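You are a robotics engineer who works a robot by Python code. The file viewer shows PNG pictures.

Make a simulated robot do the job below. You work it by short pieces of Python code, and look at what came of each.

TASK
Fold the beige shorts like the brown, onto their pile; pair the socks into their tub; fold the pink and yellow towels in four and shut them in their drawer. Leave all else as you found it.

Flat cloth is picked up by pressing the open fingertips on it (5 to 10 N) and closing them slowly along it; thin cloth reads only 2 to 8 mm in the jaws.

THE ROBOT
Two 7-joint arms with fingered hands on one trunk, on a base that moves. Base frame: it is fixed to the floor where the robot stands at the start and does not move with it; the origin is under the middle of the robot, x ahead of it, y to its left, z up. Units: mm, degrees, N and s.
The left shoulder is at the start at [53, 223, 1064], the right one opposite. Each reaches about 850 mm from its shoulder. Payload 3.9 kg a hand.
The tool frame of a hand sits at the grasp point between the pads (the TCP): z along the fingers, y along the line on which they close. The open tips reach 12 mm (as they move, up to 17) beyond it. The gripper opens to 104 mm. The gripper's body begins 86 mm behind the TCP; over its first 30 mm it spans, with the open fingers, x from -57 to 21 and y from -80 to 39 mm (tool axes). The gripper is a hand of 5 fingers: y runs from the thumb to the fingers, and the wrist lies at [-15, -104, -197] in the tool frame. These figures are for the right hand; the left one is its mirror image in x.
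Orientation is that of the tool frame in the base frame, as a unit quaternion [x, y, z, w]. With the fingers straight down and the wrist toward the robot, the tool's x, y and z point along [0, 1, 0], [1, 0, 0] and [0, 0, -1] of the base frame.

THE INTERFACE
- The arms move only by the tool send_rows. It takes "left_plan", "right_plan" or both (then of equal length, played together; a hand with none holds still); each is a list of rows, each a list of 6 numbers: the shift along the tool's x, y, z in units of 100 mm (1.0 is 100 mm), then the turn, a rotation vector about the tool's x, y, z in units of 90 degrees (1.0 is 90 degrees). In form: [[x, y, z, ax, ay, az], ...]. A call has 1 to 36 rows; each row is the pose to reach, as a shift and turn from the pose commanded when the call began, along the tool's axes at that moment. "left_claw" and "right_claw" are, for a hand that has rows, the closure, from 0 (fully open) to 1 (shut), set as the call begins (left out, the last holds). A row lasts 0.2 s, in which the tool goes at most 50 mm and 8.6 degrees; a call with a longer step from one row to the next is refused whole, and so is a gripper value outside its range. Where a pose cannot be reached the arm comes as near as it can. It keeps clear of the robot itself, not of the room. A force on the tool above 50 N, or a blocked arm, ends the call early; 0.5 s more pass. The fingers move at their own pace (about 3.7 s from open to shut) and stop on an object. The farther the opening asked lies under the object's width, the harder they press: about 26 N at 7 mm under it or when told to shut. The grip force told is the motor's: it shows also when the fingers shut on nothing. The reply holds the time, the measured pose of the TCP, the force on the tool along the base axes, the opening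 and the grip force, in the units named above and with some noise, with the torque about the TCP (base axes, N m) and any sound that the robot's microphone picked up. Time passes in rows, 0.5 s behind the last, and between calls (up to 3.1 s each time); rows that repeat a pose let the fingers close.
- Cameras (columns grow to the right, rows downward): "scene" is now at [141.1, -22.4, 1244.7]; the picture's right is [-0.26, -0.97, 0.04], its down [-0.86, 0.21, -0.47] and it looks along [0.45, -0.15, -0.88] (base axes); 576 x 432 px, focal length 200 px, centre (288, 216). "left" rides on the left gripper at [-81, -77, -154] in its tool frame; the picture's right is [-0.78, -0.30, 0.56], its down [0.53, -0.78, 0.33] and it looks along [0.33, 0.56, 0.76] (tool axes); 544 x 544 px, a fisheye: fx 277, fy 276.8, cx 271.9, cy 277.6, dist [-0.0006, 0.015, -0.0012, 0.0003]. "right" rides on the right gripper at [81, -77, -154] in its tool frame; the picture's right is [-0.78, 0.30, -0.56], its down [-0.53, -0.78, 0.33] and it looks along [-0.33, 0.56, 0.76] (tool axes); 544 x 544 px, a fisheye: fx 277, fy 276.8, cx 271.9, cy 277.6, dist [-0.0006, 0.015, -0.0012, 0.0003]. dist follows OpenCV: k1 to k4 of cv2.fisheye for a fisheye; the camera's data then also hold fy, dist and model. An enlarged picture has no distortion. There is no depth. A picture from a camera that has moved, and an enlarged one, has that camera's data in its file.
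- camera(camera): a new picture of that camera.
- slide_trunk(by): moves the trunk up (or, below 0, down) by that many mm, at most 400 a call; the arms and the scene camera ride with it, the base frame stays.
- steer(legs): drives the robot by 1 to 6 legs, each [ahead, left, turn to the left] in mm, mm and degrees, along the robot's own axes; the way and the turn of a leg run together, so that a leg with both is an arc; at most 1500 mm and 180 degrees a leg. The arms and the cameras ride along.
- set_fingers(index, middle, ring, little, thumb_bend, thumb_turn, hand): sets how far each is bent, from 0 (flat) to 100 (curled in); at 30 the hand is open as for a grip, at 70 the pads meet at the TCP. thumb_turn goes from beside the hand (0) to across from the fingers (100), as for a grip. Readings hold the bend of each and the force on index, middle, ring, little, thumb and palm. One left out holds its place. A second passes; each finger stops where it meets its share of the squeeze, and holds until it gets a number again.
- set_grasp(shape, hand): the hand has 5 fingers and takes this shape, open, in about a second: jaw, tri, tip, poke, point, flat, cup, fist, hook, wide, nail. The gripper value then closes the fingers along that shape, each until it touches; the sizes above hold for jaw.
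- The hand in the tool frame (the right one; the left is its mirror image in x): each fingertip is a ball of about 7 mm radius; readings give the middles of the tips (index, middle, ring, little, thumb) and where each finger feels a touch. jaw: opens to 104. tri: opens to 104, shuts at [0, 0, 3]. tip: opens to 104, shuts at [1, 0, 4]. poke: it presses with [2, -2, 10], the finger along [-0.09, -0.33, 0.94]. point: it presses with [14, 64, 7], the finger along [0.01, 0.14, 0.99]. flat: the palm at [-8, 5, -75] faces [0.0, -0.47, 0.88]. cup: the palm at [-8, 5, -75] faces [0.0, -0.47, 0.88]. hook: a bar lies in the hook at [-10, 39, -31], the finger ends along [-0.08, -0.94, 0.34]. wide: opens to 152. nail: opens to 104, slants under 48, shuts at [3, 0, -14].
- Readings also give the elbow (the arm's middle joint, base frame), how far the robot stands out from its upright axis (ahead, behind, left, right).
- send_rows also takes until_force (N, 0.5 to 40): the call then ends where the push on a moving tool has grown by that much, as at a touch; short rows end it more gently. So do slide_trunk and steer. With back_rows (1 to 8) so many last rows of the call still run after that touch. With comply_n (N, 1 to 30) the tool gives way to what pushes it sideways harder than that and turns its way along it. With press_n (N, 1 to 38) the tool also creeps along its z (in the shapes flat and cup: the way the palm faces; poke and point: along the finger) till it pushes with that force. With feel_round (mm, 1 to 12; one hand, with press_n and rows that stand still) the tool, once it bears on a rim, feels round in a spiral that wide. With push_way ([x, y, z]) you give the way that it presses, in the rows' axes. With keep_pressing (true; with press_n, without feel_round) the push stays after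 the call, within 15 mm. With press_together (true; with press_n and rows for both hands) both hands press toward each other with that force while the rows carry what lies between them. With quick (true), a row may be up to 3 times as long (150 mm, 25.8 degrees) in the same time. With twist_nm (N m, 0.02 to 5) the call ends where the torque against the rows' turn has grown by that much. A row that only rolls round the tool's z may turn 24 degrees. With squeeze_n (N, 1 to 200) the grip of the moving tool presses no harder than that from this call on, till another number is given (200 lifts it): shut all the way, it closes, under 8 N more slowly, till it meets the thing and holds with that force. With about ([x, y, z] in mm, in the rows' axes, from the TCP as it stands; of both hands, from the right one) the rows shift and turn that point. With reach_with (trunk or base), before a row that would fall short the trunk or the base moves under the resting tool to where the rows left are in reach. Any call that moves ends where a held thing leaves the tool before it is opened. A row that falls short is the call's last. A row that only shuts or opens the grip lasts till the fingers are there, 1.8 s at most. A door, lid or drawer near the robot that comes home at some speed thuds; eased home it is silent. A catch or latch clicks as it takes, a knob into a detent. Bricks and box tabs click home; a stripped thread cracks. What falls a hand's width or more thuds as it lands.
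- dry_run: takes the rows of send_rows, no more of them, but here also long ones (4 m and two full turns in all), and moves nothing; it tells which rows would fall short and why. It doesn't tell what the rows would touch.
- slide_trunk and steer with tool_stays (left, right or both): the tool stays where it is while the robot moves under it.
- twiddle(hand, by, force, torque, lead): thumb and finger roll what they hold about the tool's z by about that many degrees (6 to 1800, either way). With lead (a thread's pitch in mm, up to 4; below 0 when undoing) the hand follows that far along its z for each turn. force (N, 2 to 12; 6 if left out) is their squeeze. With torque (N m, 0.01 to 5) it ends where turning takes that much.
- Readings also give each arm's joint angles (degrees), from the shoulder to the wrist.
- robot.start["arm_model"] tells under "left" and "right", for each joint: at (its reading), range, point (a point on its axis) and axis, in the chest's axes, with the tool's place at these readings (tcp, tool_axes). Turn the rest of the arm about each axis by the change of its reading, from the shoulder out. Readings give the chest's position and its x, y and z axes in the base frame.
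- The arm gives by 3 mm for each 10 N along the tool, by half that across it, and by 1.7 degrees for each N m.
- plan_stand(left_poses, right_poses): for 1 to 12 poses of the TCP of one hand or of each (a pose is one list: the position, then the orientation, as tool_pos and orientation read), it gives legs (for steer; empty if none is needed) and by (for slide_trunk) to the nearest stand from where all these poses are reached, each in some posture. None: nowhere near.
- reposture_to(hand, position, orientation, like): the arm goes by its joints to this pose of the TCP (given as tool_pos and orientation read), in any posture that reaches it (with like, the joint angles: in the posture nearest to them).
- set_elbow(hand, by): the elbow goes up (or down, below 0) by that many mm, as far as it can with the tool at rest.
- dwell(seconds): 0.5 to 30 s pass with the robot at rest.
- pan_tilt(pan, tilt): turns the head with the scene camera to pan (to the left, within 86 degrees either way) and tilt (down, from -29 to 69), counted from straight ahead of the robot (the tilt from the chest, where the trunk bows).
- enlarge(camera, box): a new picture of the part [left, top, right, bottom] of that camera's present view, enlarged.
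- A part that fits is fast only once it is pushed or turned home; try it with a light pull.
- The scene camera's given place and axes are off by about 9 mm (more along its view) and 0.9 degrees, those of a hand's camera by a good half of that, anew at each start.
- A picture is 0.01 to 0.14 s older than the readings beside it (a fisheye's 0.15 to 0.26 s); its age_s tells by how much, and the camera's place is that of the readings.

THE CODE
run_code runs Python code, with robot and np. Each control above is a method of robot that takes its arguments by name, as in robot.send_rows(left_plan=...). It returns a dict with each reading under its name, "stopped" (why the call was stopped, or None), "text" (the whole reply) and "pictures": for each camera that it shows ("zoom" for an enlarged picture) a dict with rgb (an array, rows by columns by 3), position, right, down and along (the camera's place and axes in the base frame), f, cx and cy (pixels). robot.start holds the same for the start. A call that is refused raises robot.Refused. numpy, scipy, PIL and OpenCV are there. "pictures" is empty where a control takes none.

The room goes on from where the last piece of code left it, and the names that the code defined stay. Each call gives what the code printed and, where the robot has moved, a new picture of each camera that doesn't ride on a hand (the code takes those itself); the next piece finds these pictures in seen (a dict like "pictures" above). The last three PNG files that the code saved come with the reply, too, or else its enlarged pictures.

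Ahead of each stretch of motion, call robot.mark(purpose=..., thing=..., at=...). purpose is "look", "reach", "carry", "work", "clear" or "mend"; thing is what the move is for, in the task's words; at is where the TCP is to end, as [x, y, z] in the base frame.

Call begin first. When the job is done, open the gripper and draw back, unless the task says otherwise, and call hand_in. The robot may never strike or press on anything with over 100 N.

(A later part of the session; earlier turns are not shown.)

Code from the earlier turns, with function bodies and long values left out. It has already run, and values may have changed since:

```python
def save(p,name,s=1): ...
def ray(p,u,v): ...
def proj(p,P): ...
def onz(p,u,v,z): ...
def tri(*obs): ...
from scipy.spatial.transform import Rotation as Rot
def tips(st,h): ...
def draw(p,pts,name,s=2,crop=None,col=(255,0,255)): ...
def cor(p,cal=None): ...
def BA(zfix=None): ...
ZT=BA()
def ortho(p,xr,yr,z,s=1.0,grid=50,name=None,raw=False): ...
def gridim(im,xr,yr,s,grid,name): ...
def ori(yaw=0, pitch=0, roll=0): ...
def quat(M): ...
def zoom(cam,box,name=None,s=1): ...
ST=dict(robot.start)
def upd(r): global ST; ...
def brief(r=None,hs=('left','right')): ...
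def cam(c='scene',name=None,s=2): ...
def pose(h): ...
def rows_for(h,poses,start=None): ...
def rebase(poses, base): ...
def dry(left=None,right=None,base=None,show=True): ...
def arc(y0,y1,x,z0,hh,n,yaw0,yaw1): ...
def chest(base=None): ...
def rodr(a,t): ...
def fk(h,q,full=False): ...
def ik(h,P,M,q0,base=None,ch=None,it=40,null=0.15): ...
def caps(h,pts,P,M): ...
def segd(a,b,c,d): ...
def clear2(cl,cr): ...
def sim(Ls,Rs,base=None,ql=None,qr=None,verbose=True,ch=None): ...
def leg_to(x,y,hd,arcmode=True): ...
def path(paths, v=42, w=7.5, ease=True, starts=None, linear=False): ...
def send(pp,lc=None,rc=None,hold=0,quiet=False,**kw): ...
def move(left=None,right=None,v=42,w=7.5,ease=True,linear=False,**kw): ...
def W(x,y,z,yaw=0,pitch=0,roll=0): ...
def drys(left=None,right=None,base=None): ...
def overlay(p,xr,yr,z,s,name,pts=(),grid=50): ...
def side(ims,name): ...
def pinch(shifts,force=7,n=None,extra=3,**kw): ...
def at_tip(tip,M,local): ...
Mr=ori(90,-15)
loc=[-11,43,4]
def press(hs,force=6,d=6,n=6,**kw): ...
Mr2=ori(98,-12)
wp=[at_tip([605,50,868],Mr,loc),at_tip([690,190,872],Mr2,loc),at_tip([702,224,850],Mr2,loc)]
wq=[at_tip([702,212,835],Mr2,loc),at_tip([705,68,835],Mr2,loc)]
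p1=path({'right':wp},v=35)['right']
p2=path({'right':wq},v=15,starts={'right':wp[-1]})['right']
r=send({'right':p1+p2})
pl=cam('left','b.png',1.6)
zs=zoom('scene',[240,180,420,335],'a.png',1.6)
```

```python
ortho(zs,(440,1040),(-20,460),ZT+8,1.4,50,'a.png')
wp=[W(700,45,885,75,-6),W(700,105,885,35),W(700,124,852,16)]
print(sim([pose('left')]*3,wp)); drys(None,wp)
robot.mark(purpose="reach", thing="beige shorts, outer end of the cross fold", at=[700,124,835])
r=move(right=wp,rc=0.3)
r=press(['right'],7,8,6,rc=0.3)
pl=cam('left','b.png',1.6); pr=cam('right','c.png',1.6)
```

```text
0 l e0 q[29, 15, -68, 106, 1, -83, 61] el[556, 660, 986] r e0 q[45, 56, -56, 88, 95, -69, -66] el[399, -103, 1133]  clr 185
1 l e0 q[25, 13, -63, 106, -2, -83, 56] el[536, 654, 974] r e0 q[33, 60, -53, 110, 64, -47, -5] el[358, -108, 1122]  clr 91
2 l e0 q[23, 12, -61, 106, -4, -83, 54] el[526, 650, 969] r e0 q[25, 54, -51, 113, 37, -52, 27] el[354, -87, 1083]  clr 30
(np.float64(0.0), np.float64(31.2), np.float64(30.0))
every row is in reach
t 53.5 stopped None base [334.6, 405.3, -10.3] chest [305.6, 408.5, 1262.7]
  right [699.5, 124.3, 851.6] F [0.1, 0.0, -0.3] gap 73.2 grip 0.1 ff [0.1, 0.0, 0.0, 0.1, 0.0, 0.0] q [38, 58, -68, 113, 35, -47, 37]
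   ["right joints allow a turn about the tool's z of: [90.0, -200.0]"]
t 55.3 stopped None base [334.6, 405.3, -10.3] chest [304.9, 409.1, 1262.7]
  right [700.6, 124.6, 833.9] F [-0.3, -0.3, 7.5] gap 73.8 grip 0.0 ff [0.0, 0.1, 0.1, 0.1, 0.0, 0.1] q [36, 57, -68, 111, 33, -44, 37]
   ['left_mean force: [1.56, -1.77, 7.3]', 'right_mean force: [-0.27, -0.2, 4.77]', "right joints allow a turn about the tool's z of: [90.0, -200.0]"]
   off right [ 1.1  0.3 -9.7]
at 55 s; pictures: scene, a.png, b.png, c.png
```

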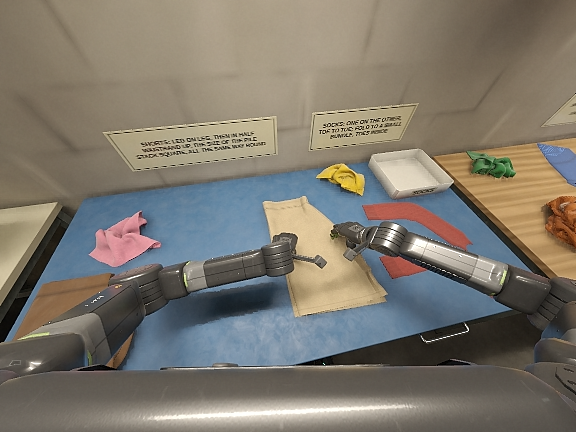

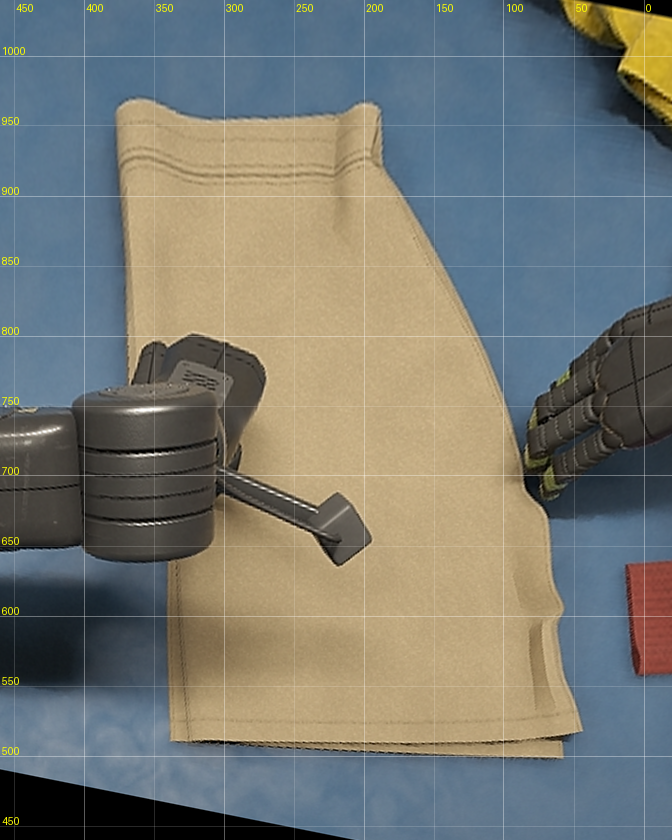

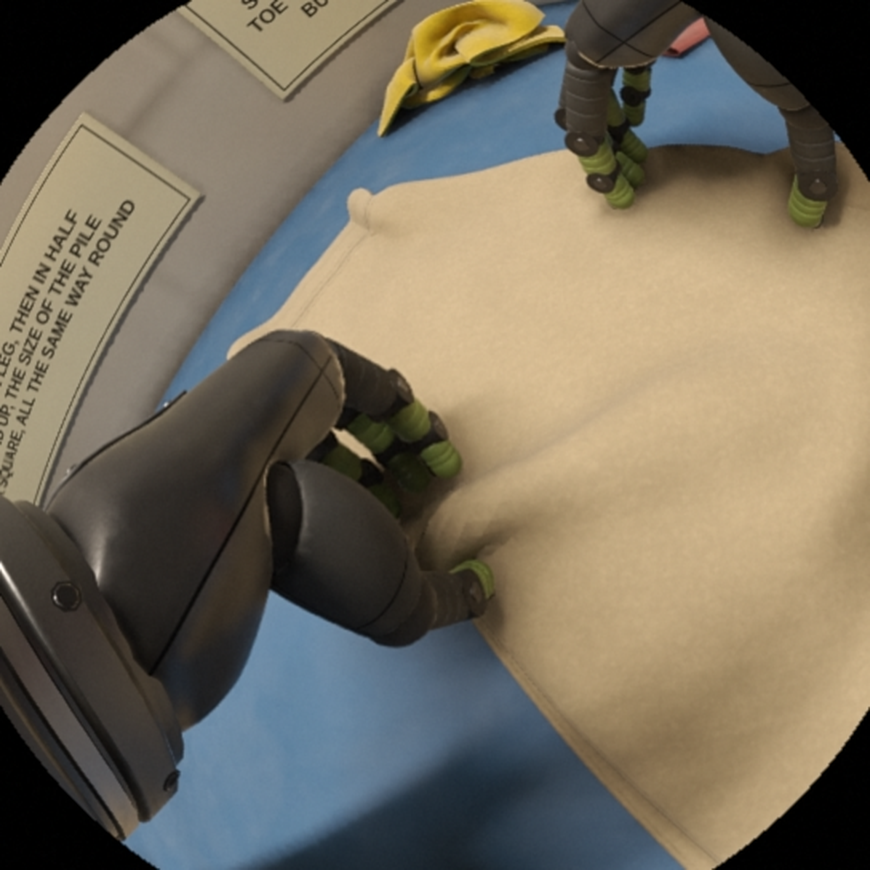

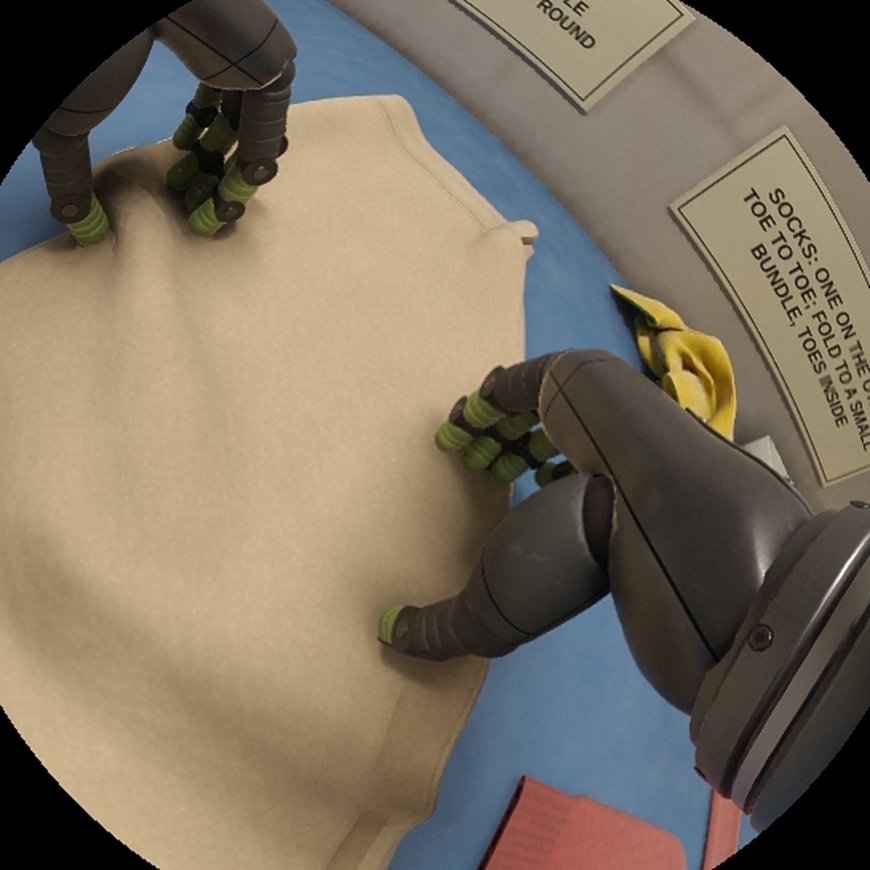

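```python
robot.mark(purpose="work", thing="beige shorts: pinch at the cross fold", at=[700,124,834])
r=pinch({'left':[0,0,0],'right':[0,0,0]},force=8)
print(r['left_fingertips'],r['right_fingertips'])
robot.mark(purpose="carry", thing="beige shorts", at=[690,124,950])
r=move(left=[W(690,314,950,-17)],right=[W(690,123,950,15)],v=25)
pl=cam('left','b.png',1.6); pr=cam('right','c.png',1.6); zs=zoom('scene',[240,180,420,335],'a.png',1.6)
```

```text
t 62.2 stopped None base [334.6, 405.3, -10.3] chest [304.6, 409.4, 1262.7]
  left [698.3, 313.2, 836.9] F [-0.6, -3.0, 7.8] gap 3.6 grip 25.8 ff [0.0, 0.0, 0.0, 0.0, 0.1, 0.0] q [38, 18, -78, 107, 6, -83, 71]
  right [700.8, 127.2, 835.2] F [0.5, 3.1, 7.8] gap 0.0 grip 26.2 ff [0.1, 0.1, 0.1, 0.0, 0.0, 0.0] q [36, 57, -68, 111, 33, -44, 37]
   ['left_mean force: [-0.34, -2.9, 7.67]', 'right_mean force: [0.4, 3.08, 7.92]', "left joints allow a turn about the tool's z of: [230.0, -50.0]", "right joints allow a turn about the tool's z of: [90.0, -200.0]"]
[[-4.6, 12.5, 5.2], [11.6, 9.4, 4.0], [28.2, 4.7, 0.4], [43.0, 3.7, -12.0], [-4.7, -6.5, 1.0]] [[6.9, 3.0, 4.5], [-9.5, 5.0, 4.1], [-28.4, 0.8, 1.0], [-43.4, 1.5, -11.8], [0.4, -16.2, 2.7]]
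t 63.9 stopped None base [334.6, 405.3, -10.3] chest [306.3, 408.4, 1262.3]
  left [690.1, 313.9, 945.3] F [-0.5, -3.4, -1.1] gap 2.8 grip 25.6 ff [0.0, 0.0, 0.0, 0.0, 0.1, 0.0] q [44, 14, -70, 119, 14, -104, 70]
  right [690.6, 122.0, 943.1] F [0.0, 3.9, -1.5] gap 0.0 grip 26.1 ff [0.0, 0.1, 0.0, 0.0, 0.0, 0.1] q [45, 64, -62, 124, 46, -58, 36]
   ["left joints allow a turn about the tool's z of: [250.0, -20.0]", "right joints allow a turn about the tool's z of: [120.0, -210.0]"]
   off left [ 0.1 -0.1 -4.7]
   off right [ 0.6 -1.  -6.9]
at 64 s; pictures: scene, b.png, c.png, a.png
```

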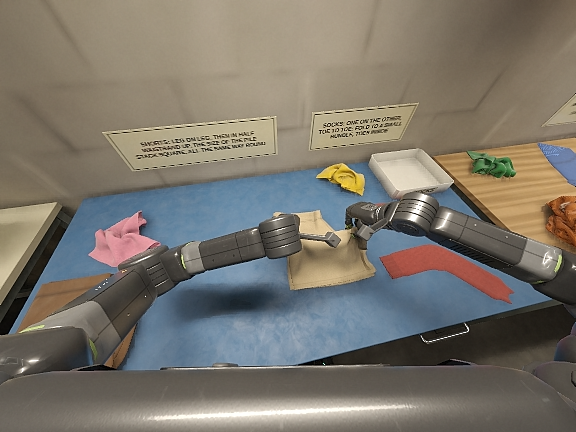

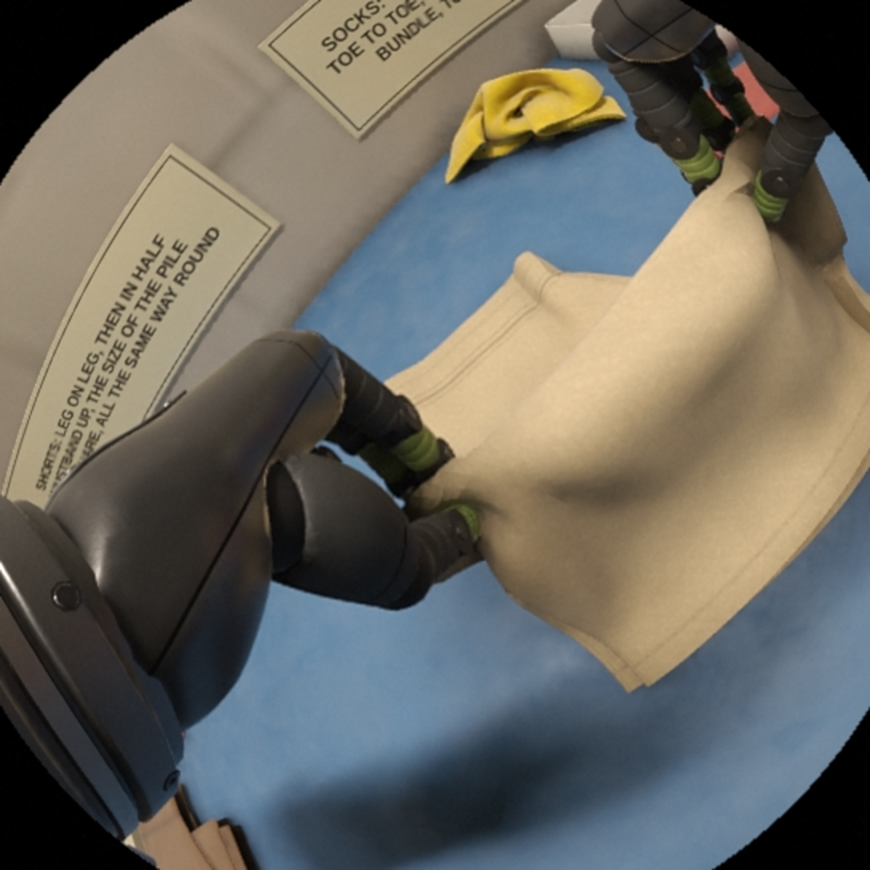

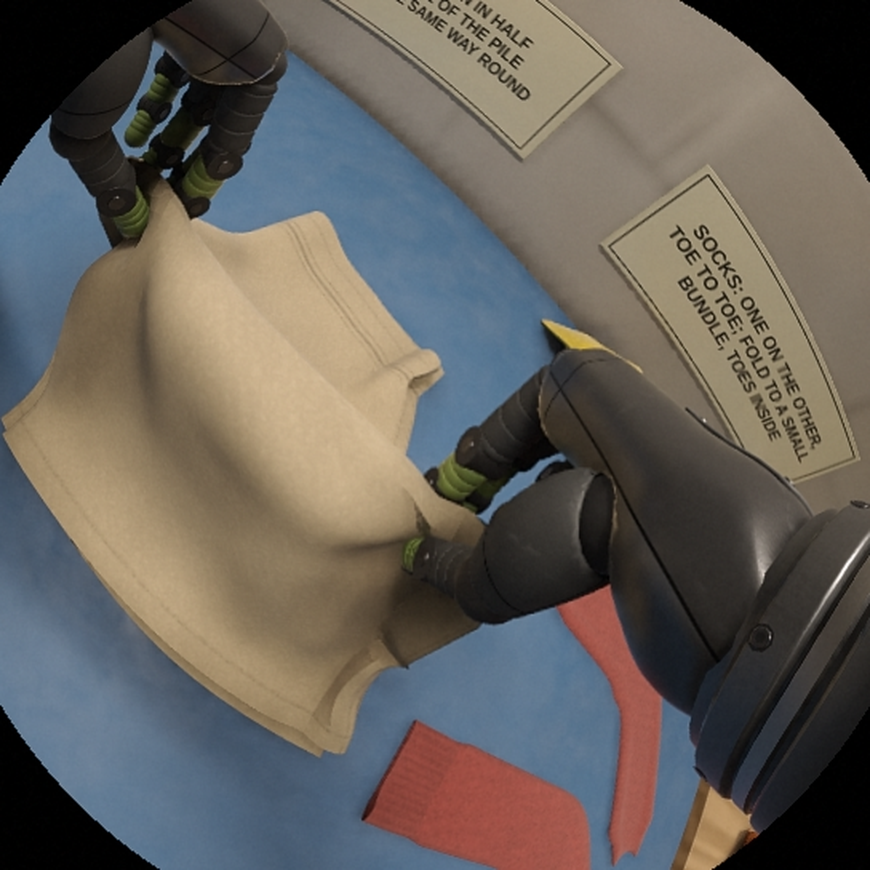

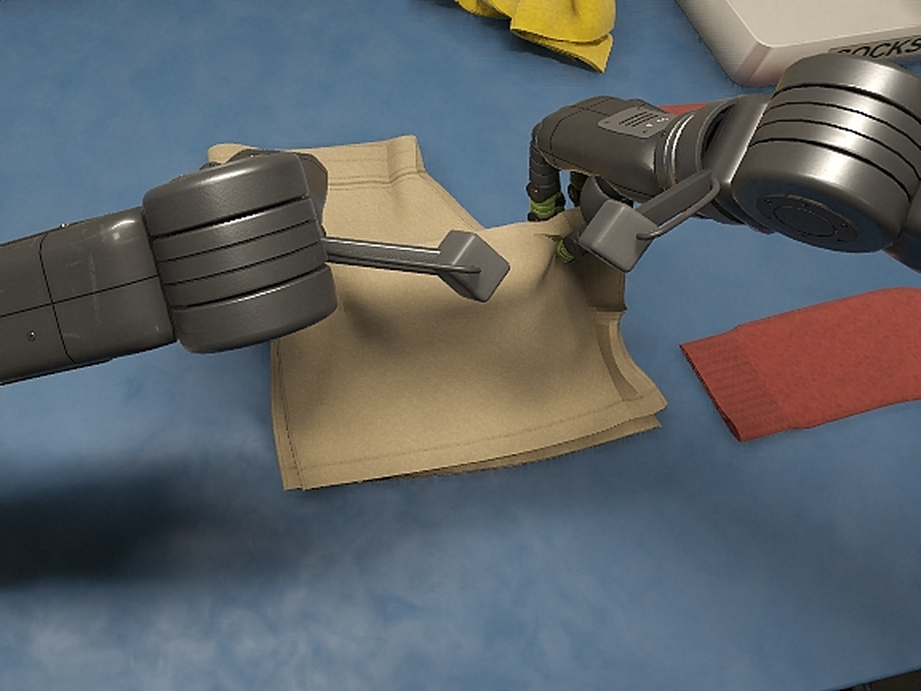

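```python
def pair(cx,cy,z,hd,pitch,half=93.5,yl=-17,yr=15):
    c=np.array([cx,cy,z],float); n=np.array([-np.sin(np.radians(hd)),np.cos(np.radians(hd)),0])
    Q=Rot.from_euler('z',hd,degrees=True).as_matrix()@Rot.from_euler('y',-pitch,degrees=True).as_matrix()
    return (c+n*half,Q@ori(yl)),(c-n*half,Q@ori(yr))
def rel(x,y,base=None):
    bx,by,bh=base or ST['robot x, y, heading']; a=np.radians(bh)
    return bx+x*np.cos(a)-y*np.sin(a), by+x*np.sin(a)+y*np.cos(a)
hd=ST['robot x, y, heading'][2]
lift=[pair(730,225,1040,-4,12),pair(*rel(560,0),1135,hd,28)]
print(sim([p[0] for p in lift],[p[1] for p in lift])); drys([p[0] for p in lift],[p[1] for p in lift])
B=[90,937,0]
lay=[pair(650,937,1135,0,28),pair(752,937,1105,0,28),pair(700,937,1075,0,32),pair(600,937,1000,0,40),pair(520,937,875,0,45)]
print(sim([p[0] for p in lay],[p[1] for p in lay],B)); drys([p[0] for p in lay],[p[1] for p in lay],B)
```

```text
0 l e0 q[64, 18, -76, 123, 21, -103, 73] el[683, 653, 1128] r e0 q[51, 63, -56, 131, 41, -64, 44] el[382, -121, 1167]  clr 18
1 l e0 q[69, 37, -64, 113, 25, -72, 51] el[672, 755, 1175] r e0 q[66, 34, -60, 113, 22, -75, 49] el[528, -31, 1157]  clr 18
(np.float64(0.0), np.float64(12.4), np.float64(18.0))
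every row is in reach
0 l e0 q[65, 35, -59, 113, 24, -74, 47] el[358, 1334, 1156] r e0 q[66, 34, -60, 113, 23, -75, 49] el[359, 541, 1158]  clr 18
1 l e0 q[66, 27, -58, 88, 24, -58, 37] el[380, 1291, 1150] r e0 q[66, 26, -59, 87, 22, -59, 40] el[380, 585, 1150]  clr 18
2 l e0 q[55, 31, -56, 102, 12, -61, 43] el[345, 1311, 1104] r e0 q[55, 29, -56, 102, 10, -62, 45] el[345, 565, 1103]  clr 18
3 l e0 q[27, 33, -50, 119, -17, -58, 48] el[241, 1322, 1015] r e0 q[27, 31, -50, 118, -19, -59, 49] el[240, 556, 1011]  clr 18
4 l e0 q[0, 29, -47, 111, -57, -41, 68] el[116, 1305, 969] r e0 q[0, 28, -47, 111, -58, -42, 70] el[114, 573, 966]  clr 18
(np.float64(0.0), np.float64(25.1), np.float64(18.0))
every row is in reach
at 64 s; pictures: scene
```

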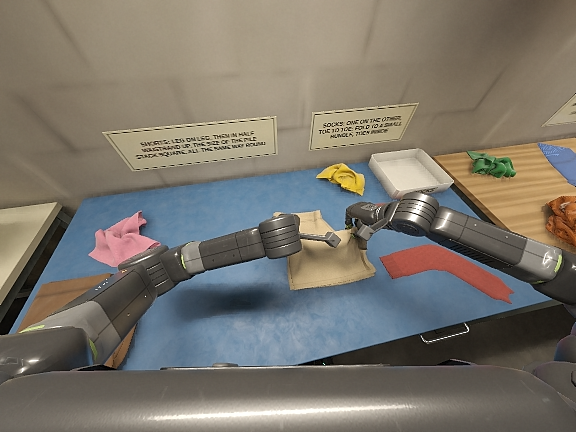

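```python
robot.mark(purpose="carry", thing="beige shorts", at=[650,937,1135])
r=move(left=[p[0] for p in lift],right=[p[1] for p in lift],v=32)
pl=cam('left','b.png',1.6); pr=cam('right','c.png',1.6)
if r['stopped'] is None and min(r['left_grip_force'],r['right_grip_force'])>20:
    r=upd(robot.steer(legs=[leg_to(*B)])); brief(r)
    zs=zoom('scene',[168,130,408,310],'a.png',2)
```

```text
t 67.8 stopped None base [334.6, 405.3, -10.3] chest [307.9, 409.8, 1263.4]
  left [901.0, 397.7, 1135.0] F [-0.1, -0.2, -1.4] gap 2.8 grip 25.9 ff [0.1, 0.0, 0.0, 0.0, 0.1, 0.1] q [62, 34, -55, 114, 22, -76, 44]
  right [868.6, 212.0, 1136.2] F [0.3, 0.7, -1.8] gap 0.0 grip 26.5 ff [0.0, 0.1, 0.0, 0.1, 0.0, 0.0] q [65, 34, -59, 113, 22, -76, 49]
   ["left joints allow a turn about the tool's z of: [210.0, -60.0]", "right joints allow a turn about the tool's z of: [60.0, -210.0]"]
t 72.0 stopped None base [98.1, 936.3, -0.6] chest [71.2, 935.4, 1263.4]
  left [657.9, 1025.8, 1134.8] F [-0.2, -0.4, -1.6] gap 2.8 grip 25.8 ff [0.1, 0.0, 0.1, 0.1, 0.1, 0.1] q [62, 34, -55, 114, 22, -76, 44]
  right [658.0, 837.0, 1135.1] F [0.3, 0.5, -1.5] gap 0.0 grip 26.3 ff [0.0, 0.0, 0.1, 0.0, 0.0, 0.0] q [65, 34, -59, 113, 22, -76, 49]
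at 72 s; pictures: scene, b.png, c.png, a.png
```

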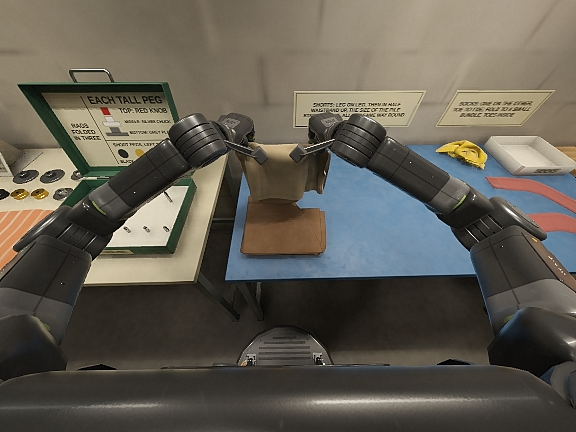

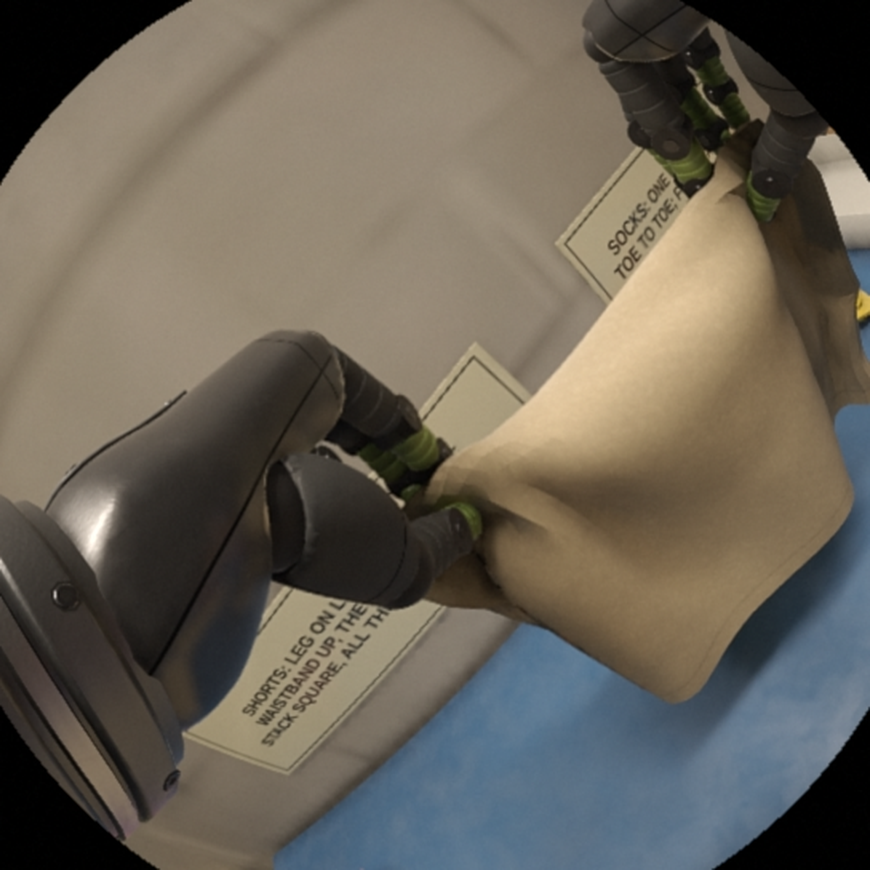

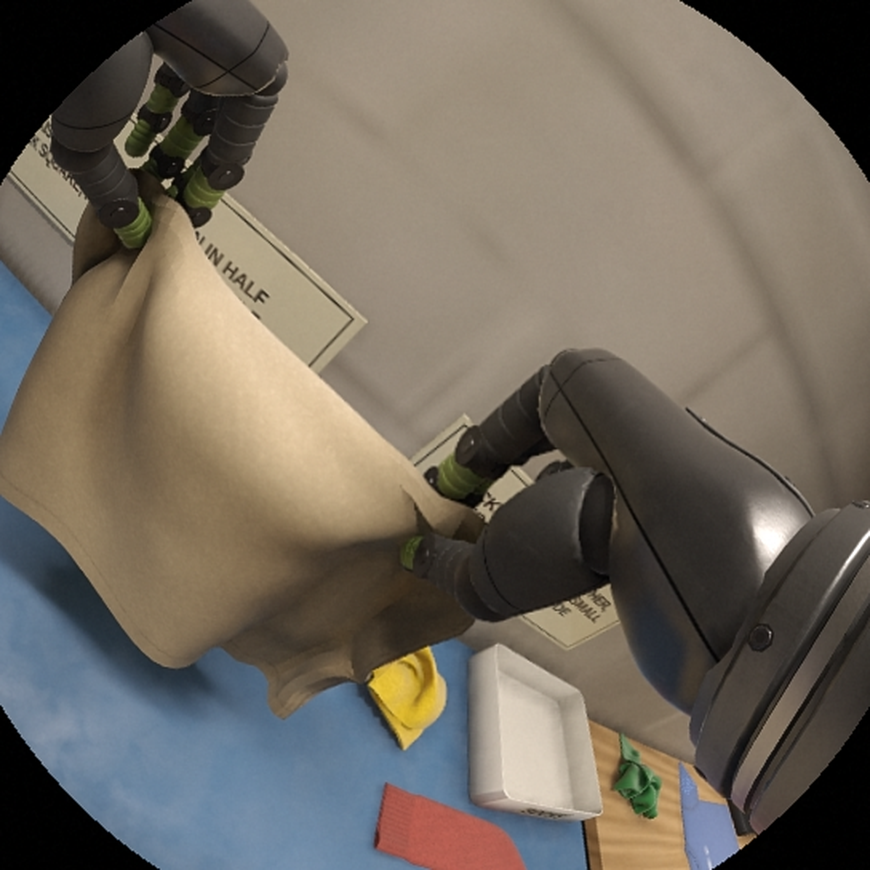

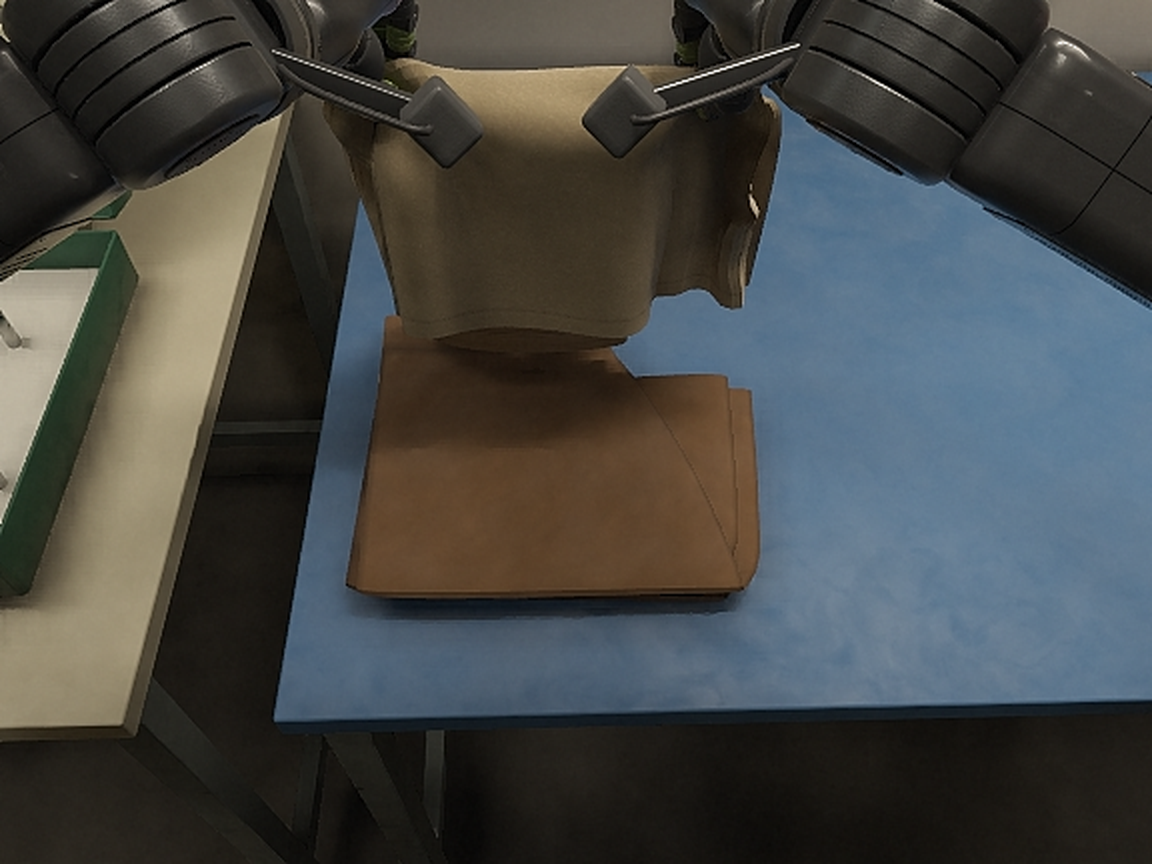

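```python
zpile=zs
ortho(zs,(380,850),(680,1180),843,2,50,'a.png')
pl=cam('left','b.png',1.6); pr=cam('right','c.png',1.6)
for x in(660,690,720): print(x,[ (lambda o,d:(o+d*(x-o[0])/d[0]).round())(*ray(cor(zs),u/2,v/2)) for u,v in((530,352),(405,333),(640,330),(742,308))])
```

```text
660 [array([660., 948., 896.]), array([ 660., 1042.,  919.]), array([660., 864., 919.]), array([660., 789., 942.])]
690 [array([690., 950., 861.]), array([ 690., 1049.,  886.]), array([690., 860., 886.]), array([690., 781., 910.])]
720 [array([720., 951., 826.]), array([ 720., 1056.,  853.]), array([720., 856., 853.]), array([720., 772., 879.])]
at 75 s; pictures: a.png, b.png, c.png
```

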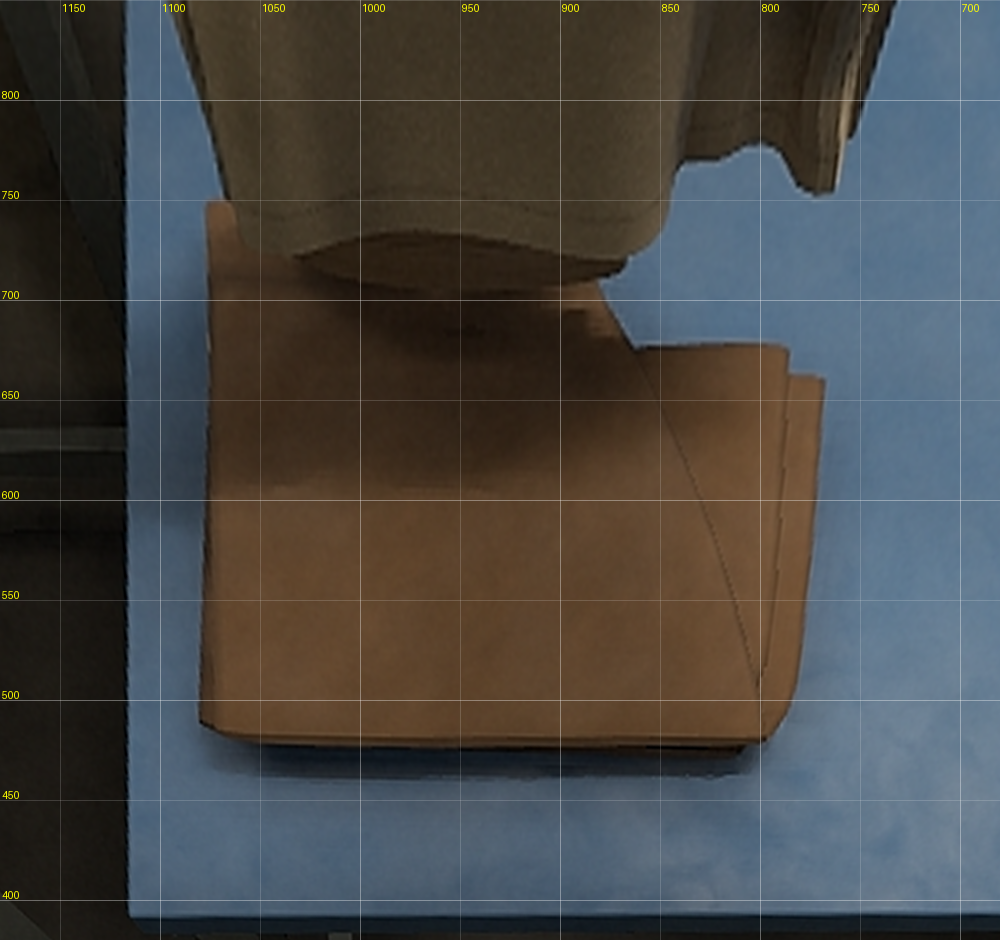

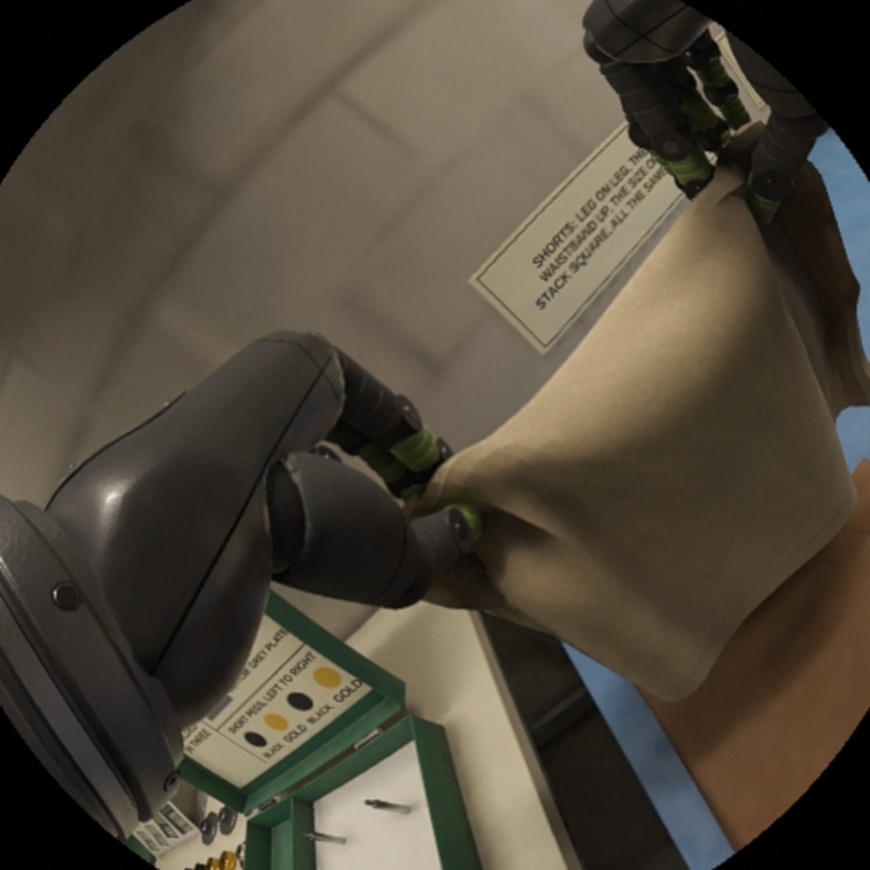

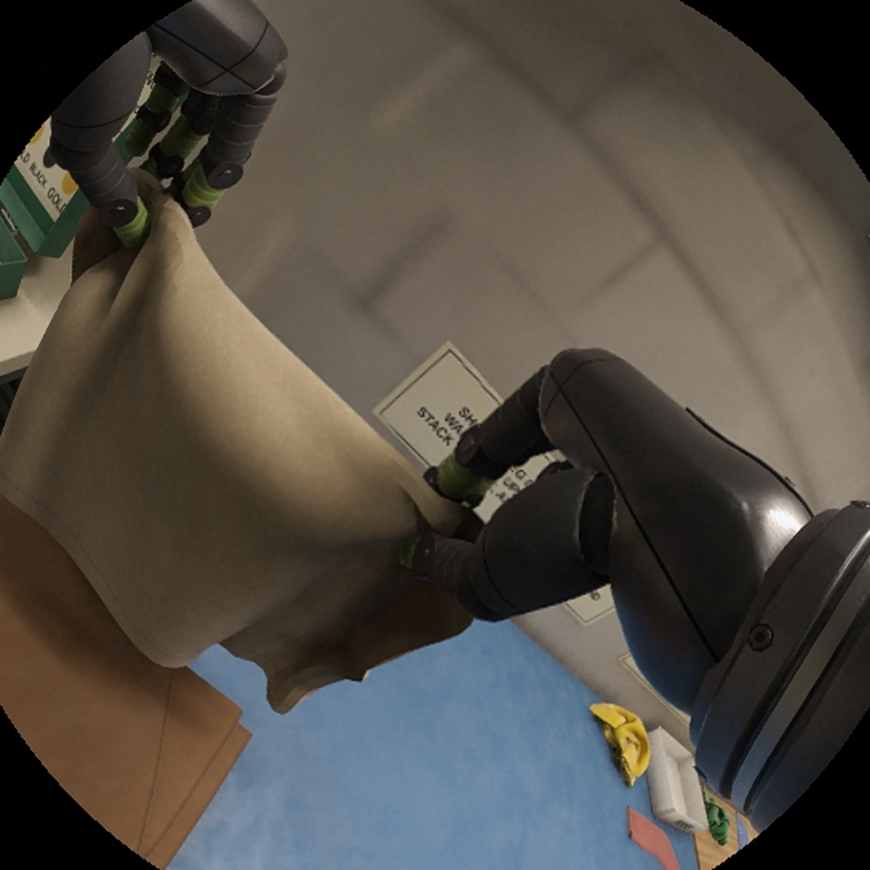

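```python
cy=936
lay=[pair(735,cy,1128,0,28),pair(758,cy,1103,0,28),pair(738,cy,1076,0,30),pair(683,cy,1022,0,34),pair(598,cy,944,0,40),pair(555,cy,904,0,43)]
robot.mark(purpose="carry", thing="beige shorts onto the pile", at=[507,936,865])
r=move(left=[p[0] for p in lay],right=[p[1] for p in lay],v=20)
pl=cam('left','b.png',1.6); pr=cam('right','c.png',1.6); zs=zoom('scene',[208,165,368,285],'a.png',2)
```

```text
t 80.1 stopped None base [98.1, 936.4, -0.6] chest [68.1, 936.8, 1263.9]
  left [553.0, 1029.9, 904.9] F [0.5, 0.1, -0.6] gap 2.8 grip 25.8 ff [0.0, 0.0, 0.1, 0.1, 0.1, 0.0] q [17, 36, -61, 114, -45, -53, 71]
  right [553.8, 843.8, 904.3] F [0.2, 0.0, -0.4] gap 0.0 grip 25.7 ff [0.0, 0.1, 0.0, 0.1, 0.0, 0.0] q [23, 37, -68, 113, -45, -57, 76]
   ["left joints allow a turn about the tool's z of: [110.0, -100.0]", "right joints allow a turn about the tool's z of: [100.0, -110.0]"]
at 80 s; pictures: scene, b.png, c.png, a.png
```

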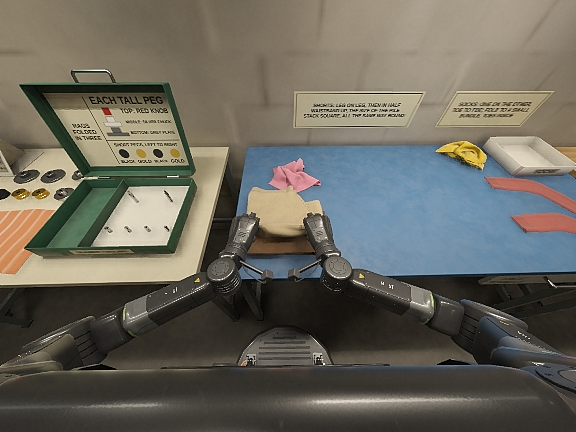

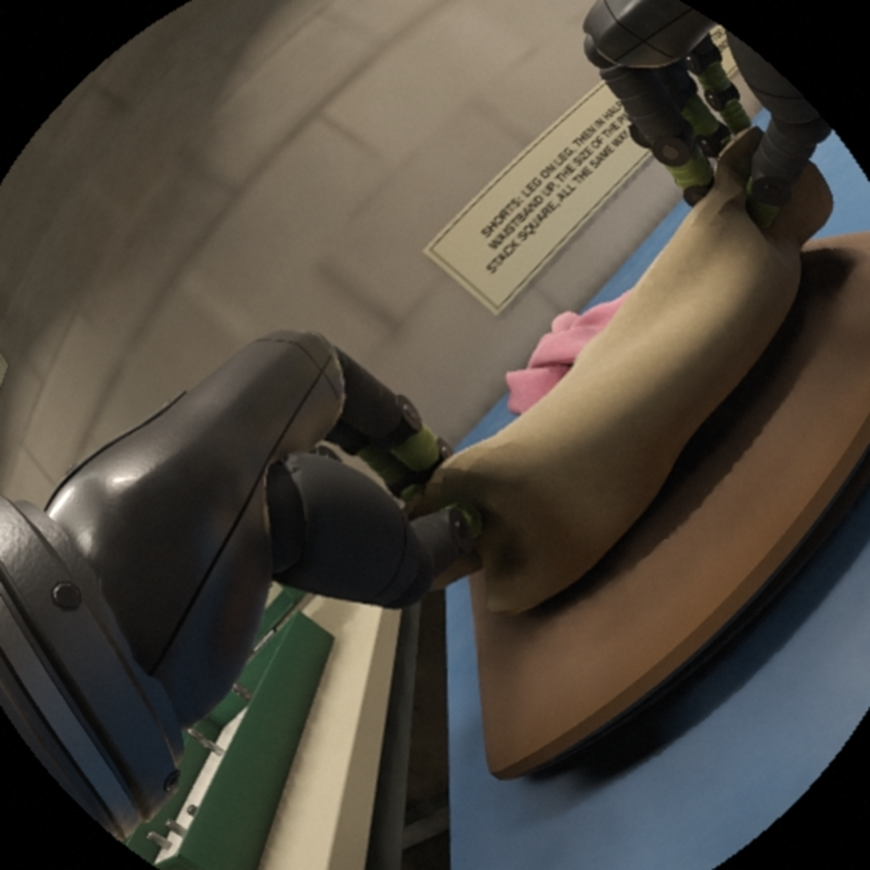

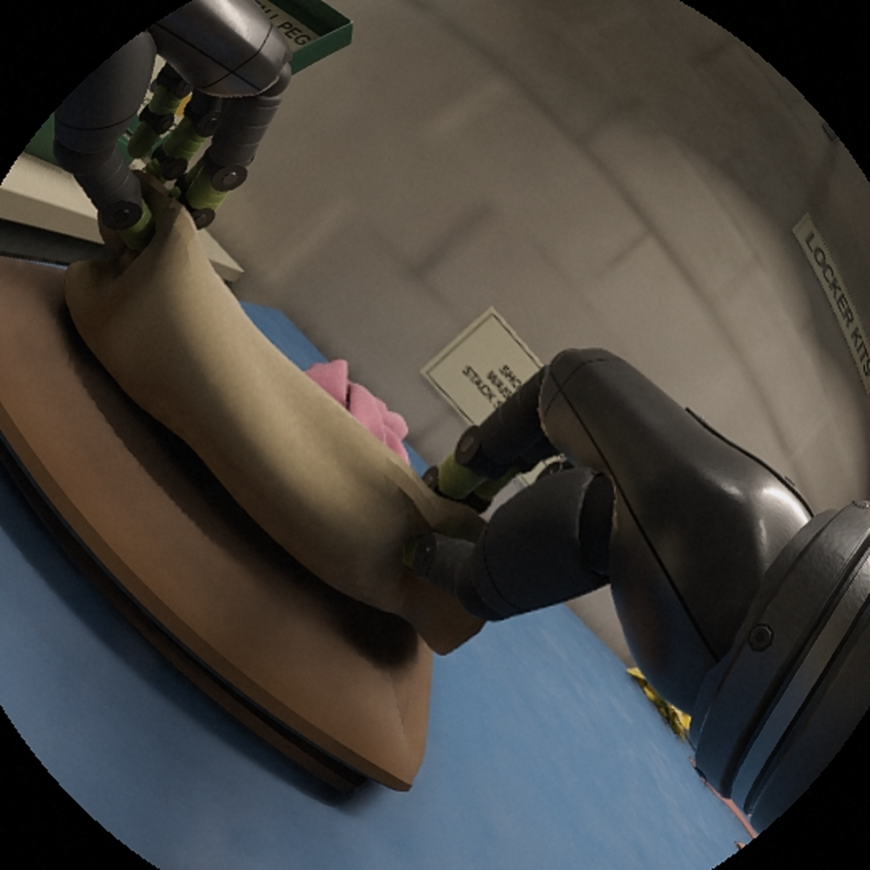

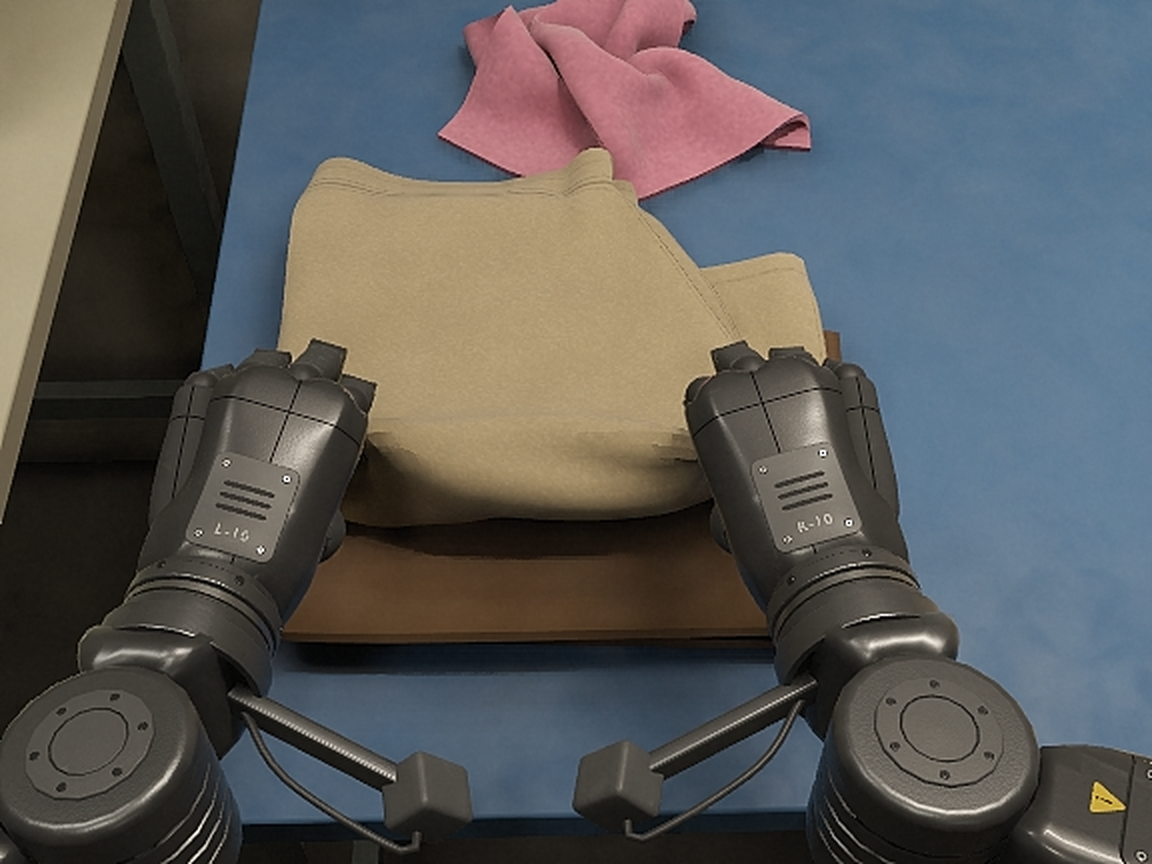

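```python
lay=[pair(528,cy,884,0,45),pair(503,cy,868,0,46)]
r=move(left=[p[0] for p in lay],right=[p[1] for p in lay],v=14)
zs=zoom('scene',[208,165,368,285]); 
side([ortho(zpile,(400,850),(700,1150),845,1.5,50),ortho(zs,(400,850),(700,1150),855,1.5,50)],'a.png')
pl=cam('left','b.png',1.6); pr=cam('right','c.png',1.6)
```

```text
t 81.7 stopped None base [98.2, 936.4, -0.6] chest [67.6, 936.9, 1263.2]
  left [503.8, 1029.6, 869.9] F [2.6, 0.1, 4.0] gap 2.5 grip 26.2 ff [0.1, 0.1, 0.0, 0.0, 0.0, 0.0] q [8, 37, -64, 112, -62, -54, 81]
  right [505.0, 842.0, 871.6] F [4.3, 0.4, 5.4] gap 0.0 grip 26.2 ff [0.0, 0.0, 0.0, 0.0, 0.0, 0.0] q [15, 37, -71, 112, -61, -59, 85]
   ["left joints allow a turn about the tool's z of: [290.0, -90.0]", "right joints allow a turn about the tool's z of: [110.0, -300.0]"]
   off right [ 2.  -0.5  3.6]
at 82 s; pictures: scene, a.png, b.png, c.png
```

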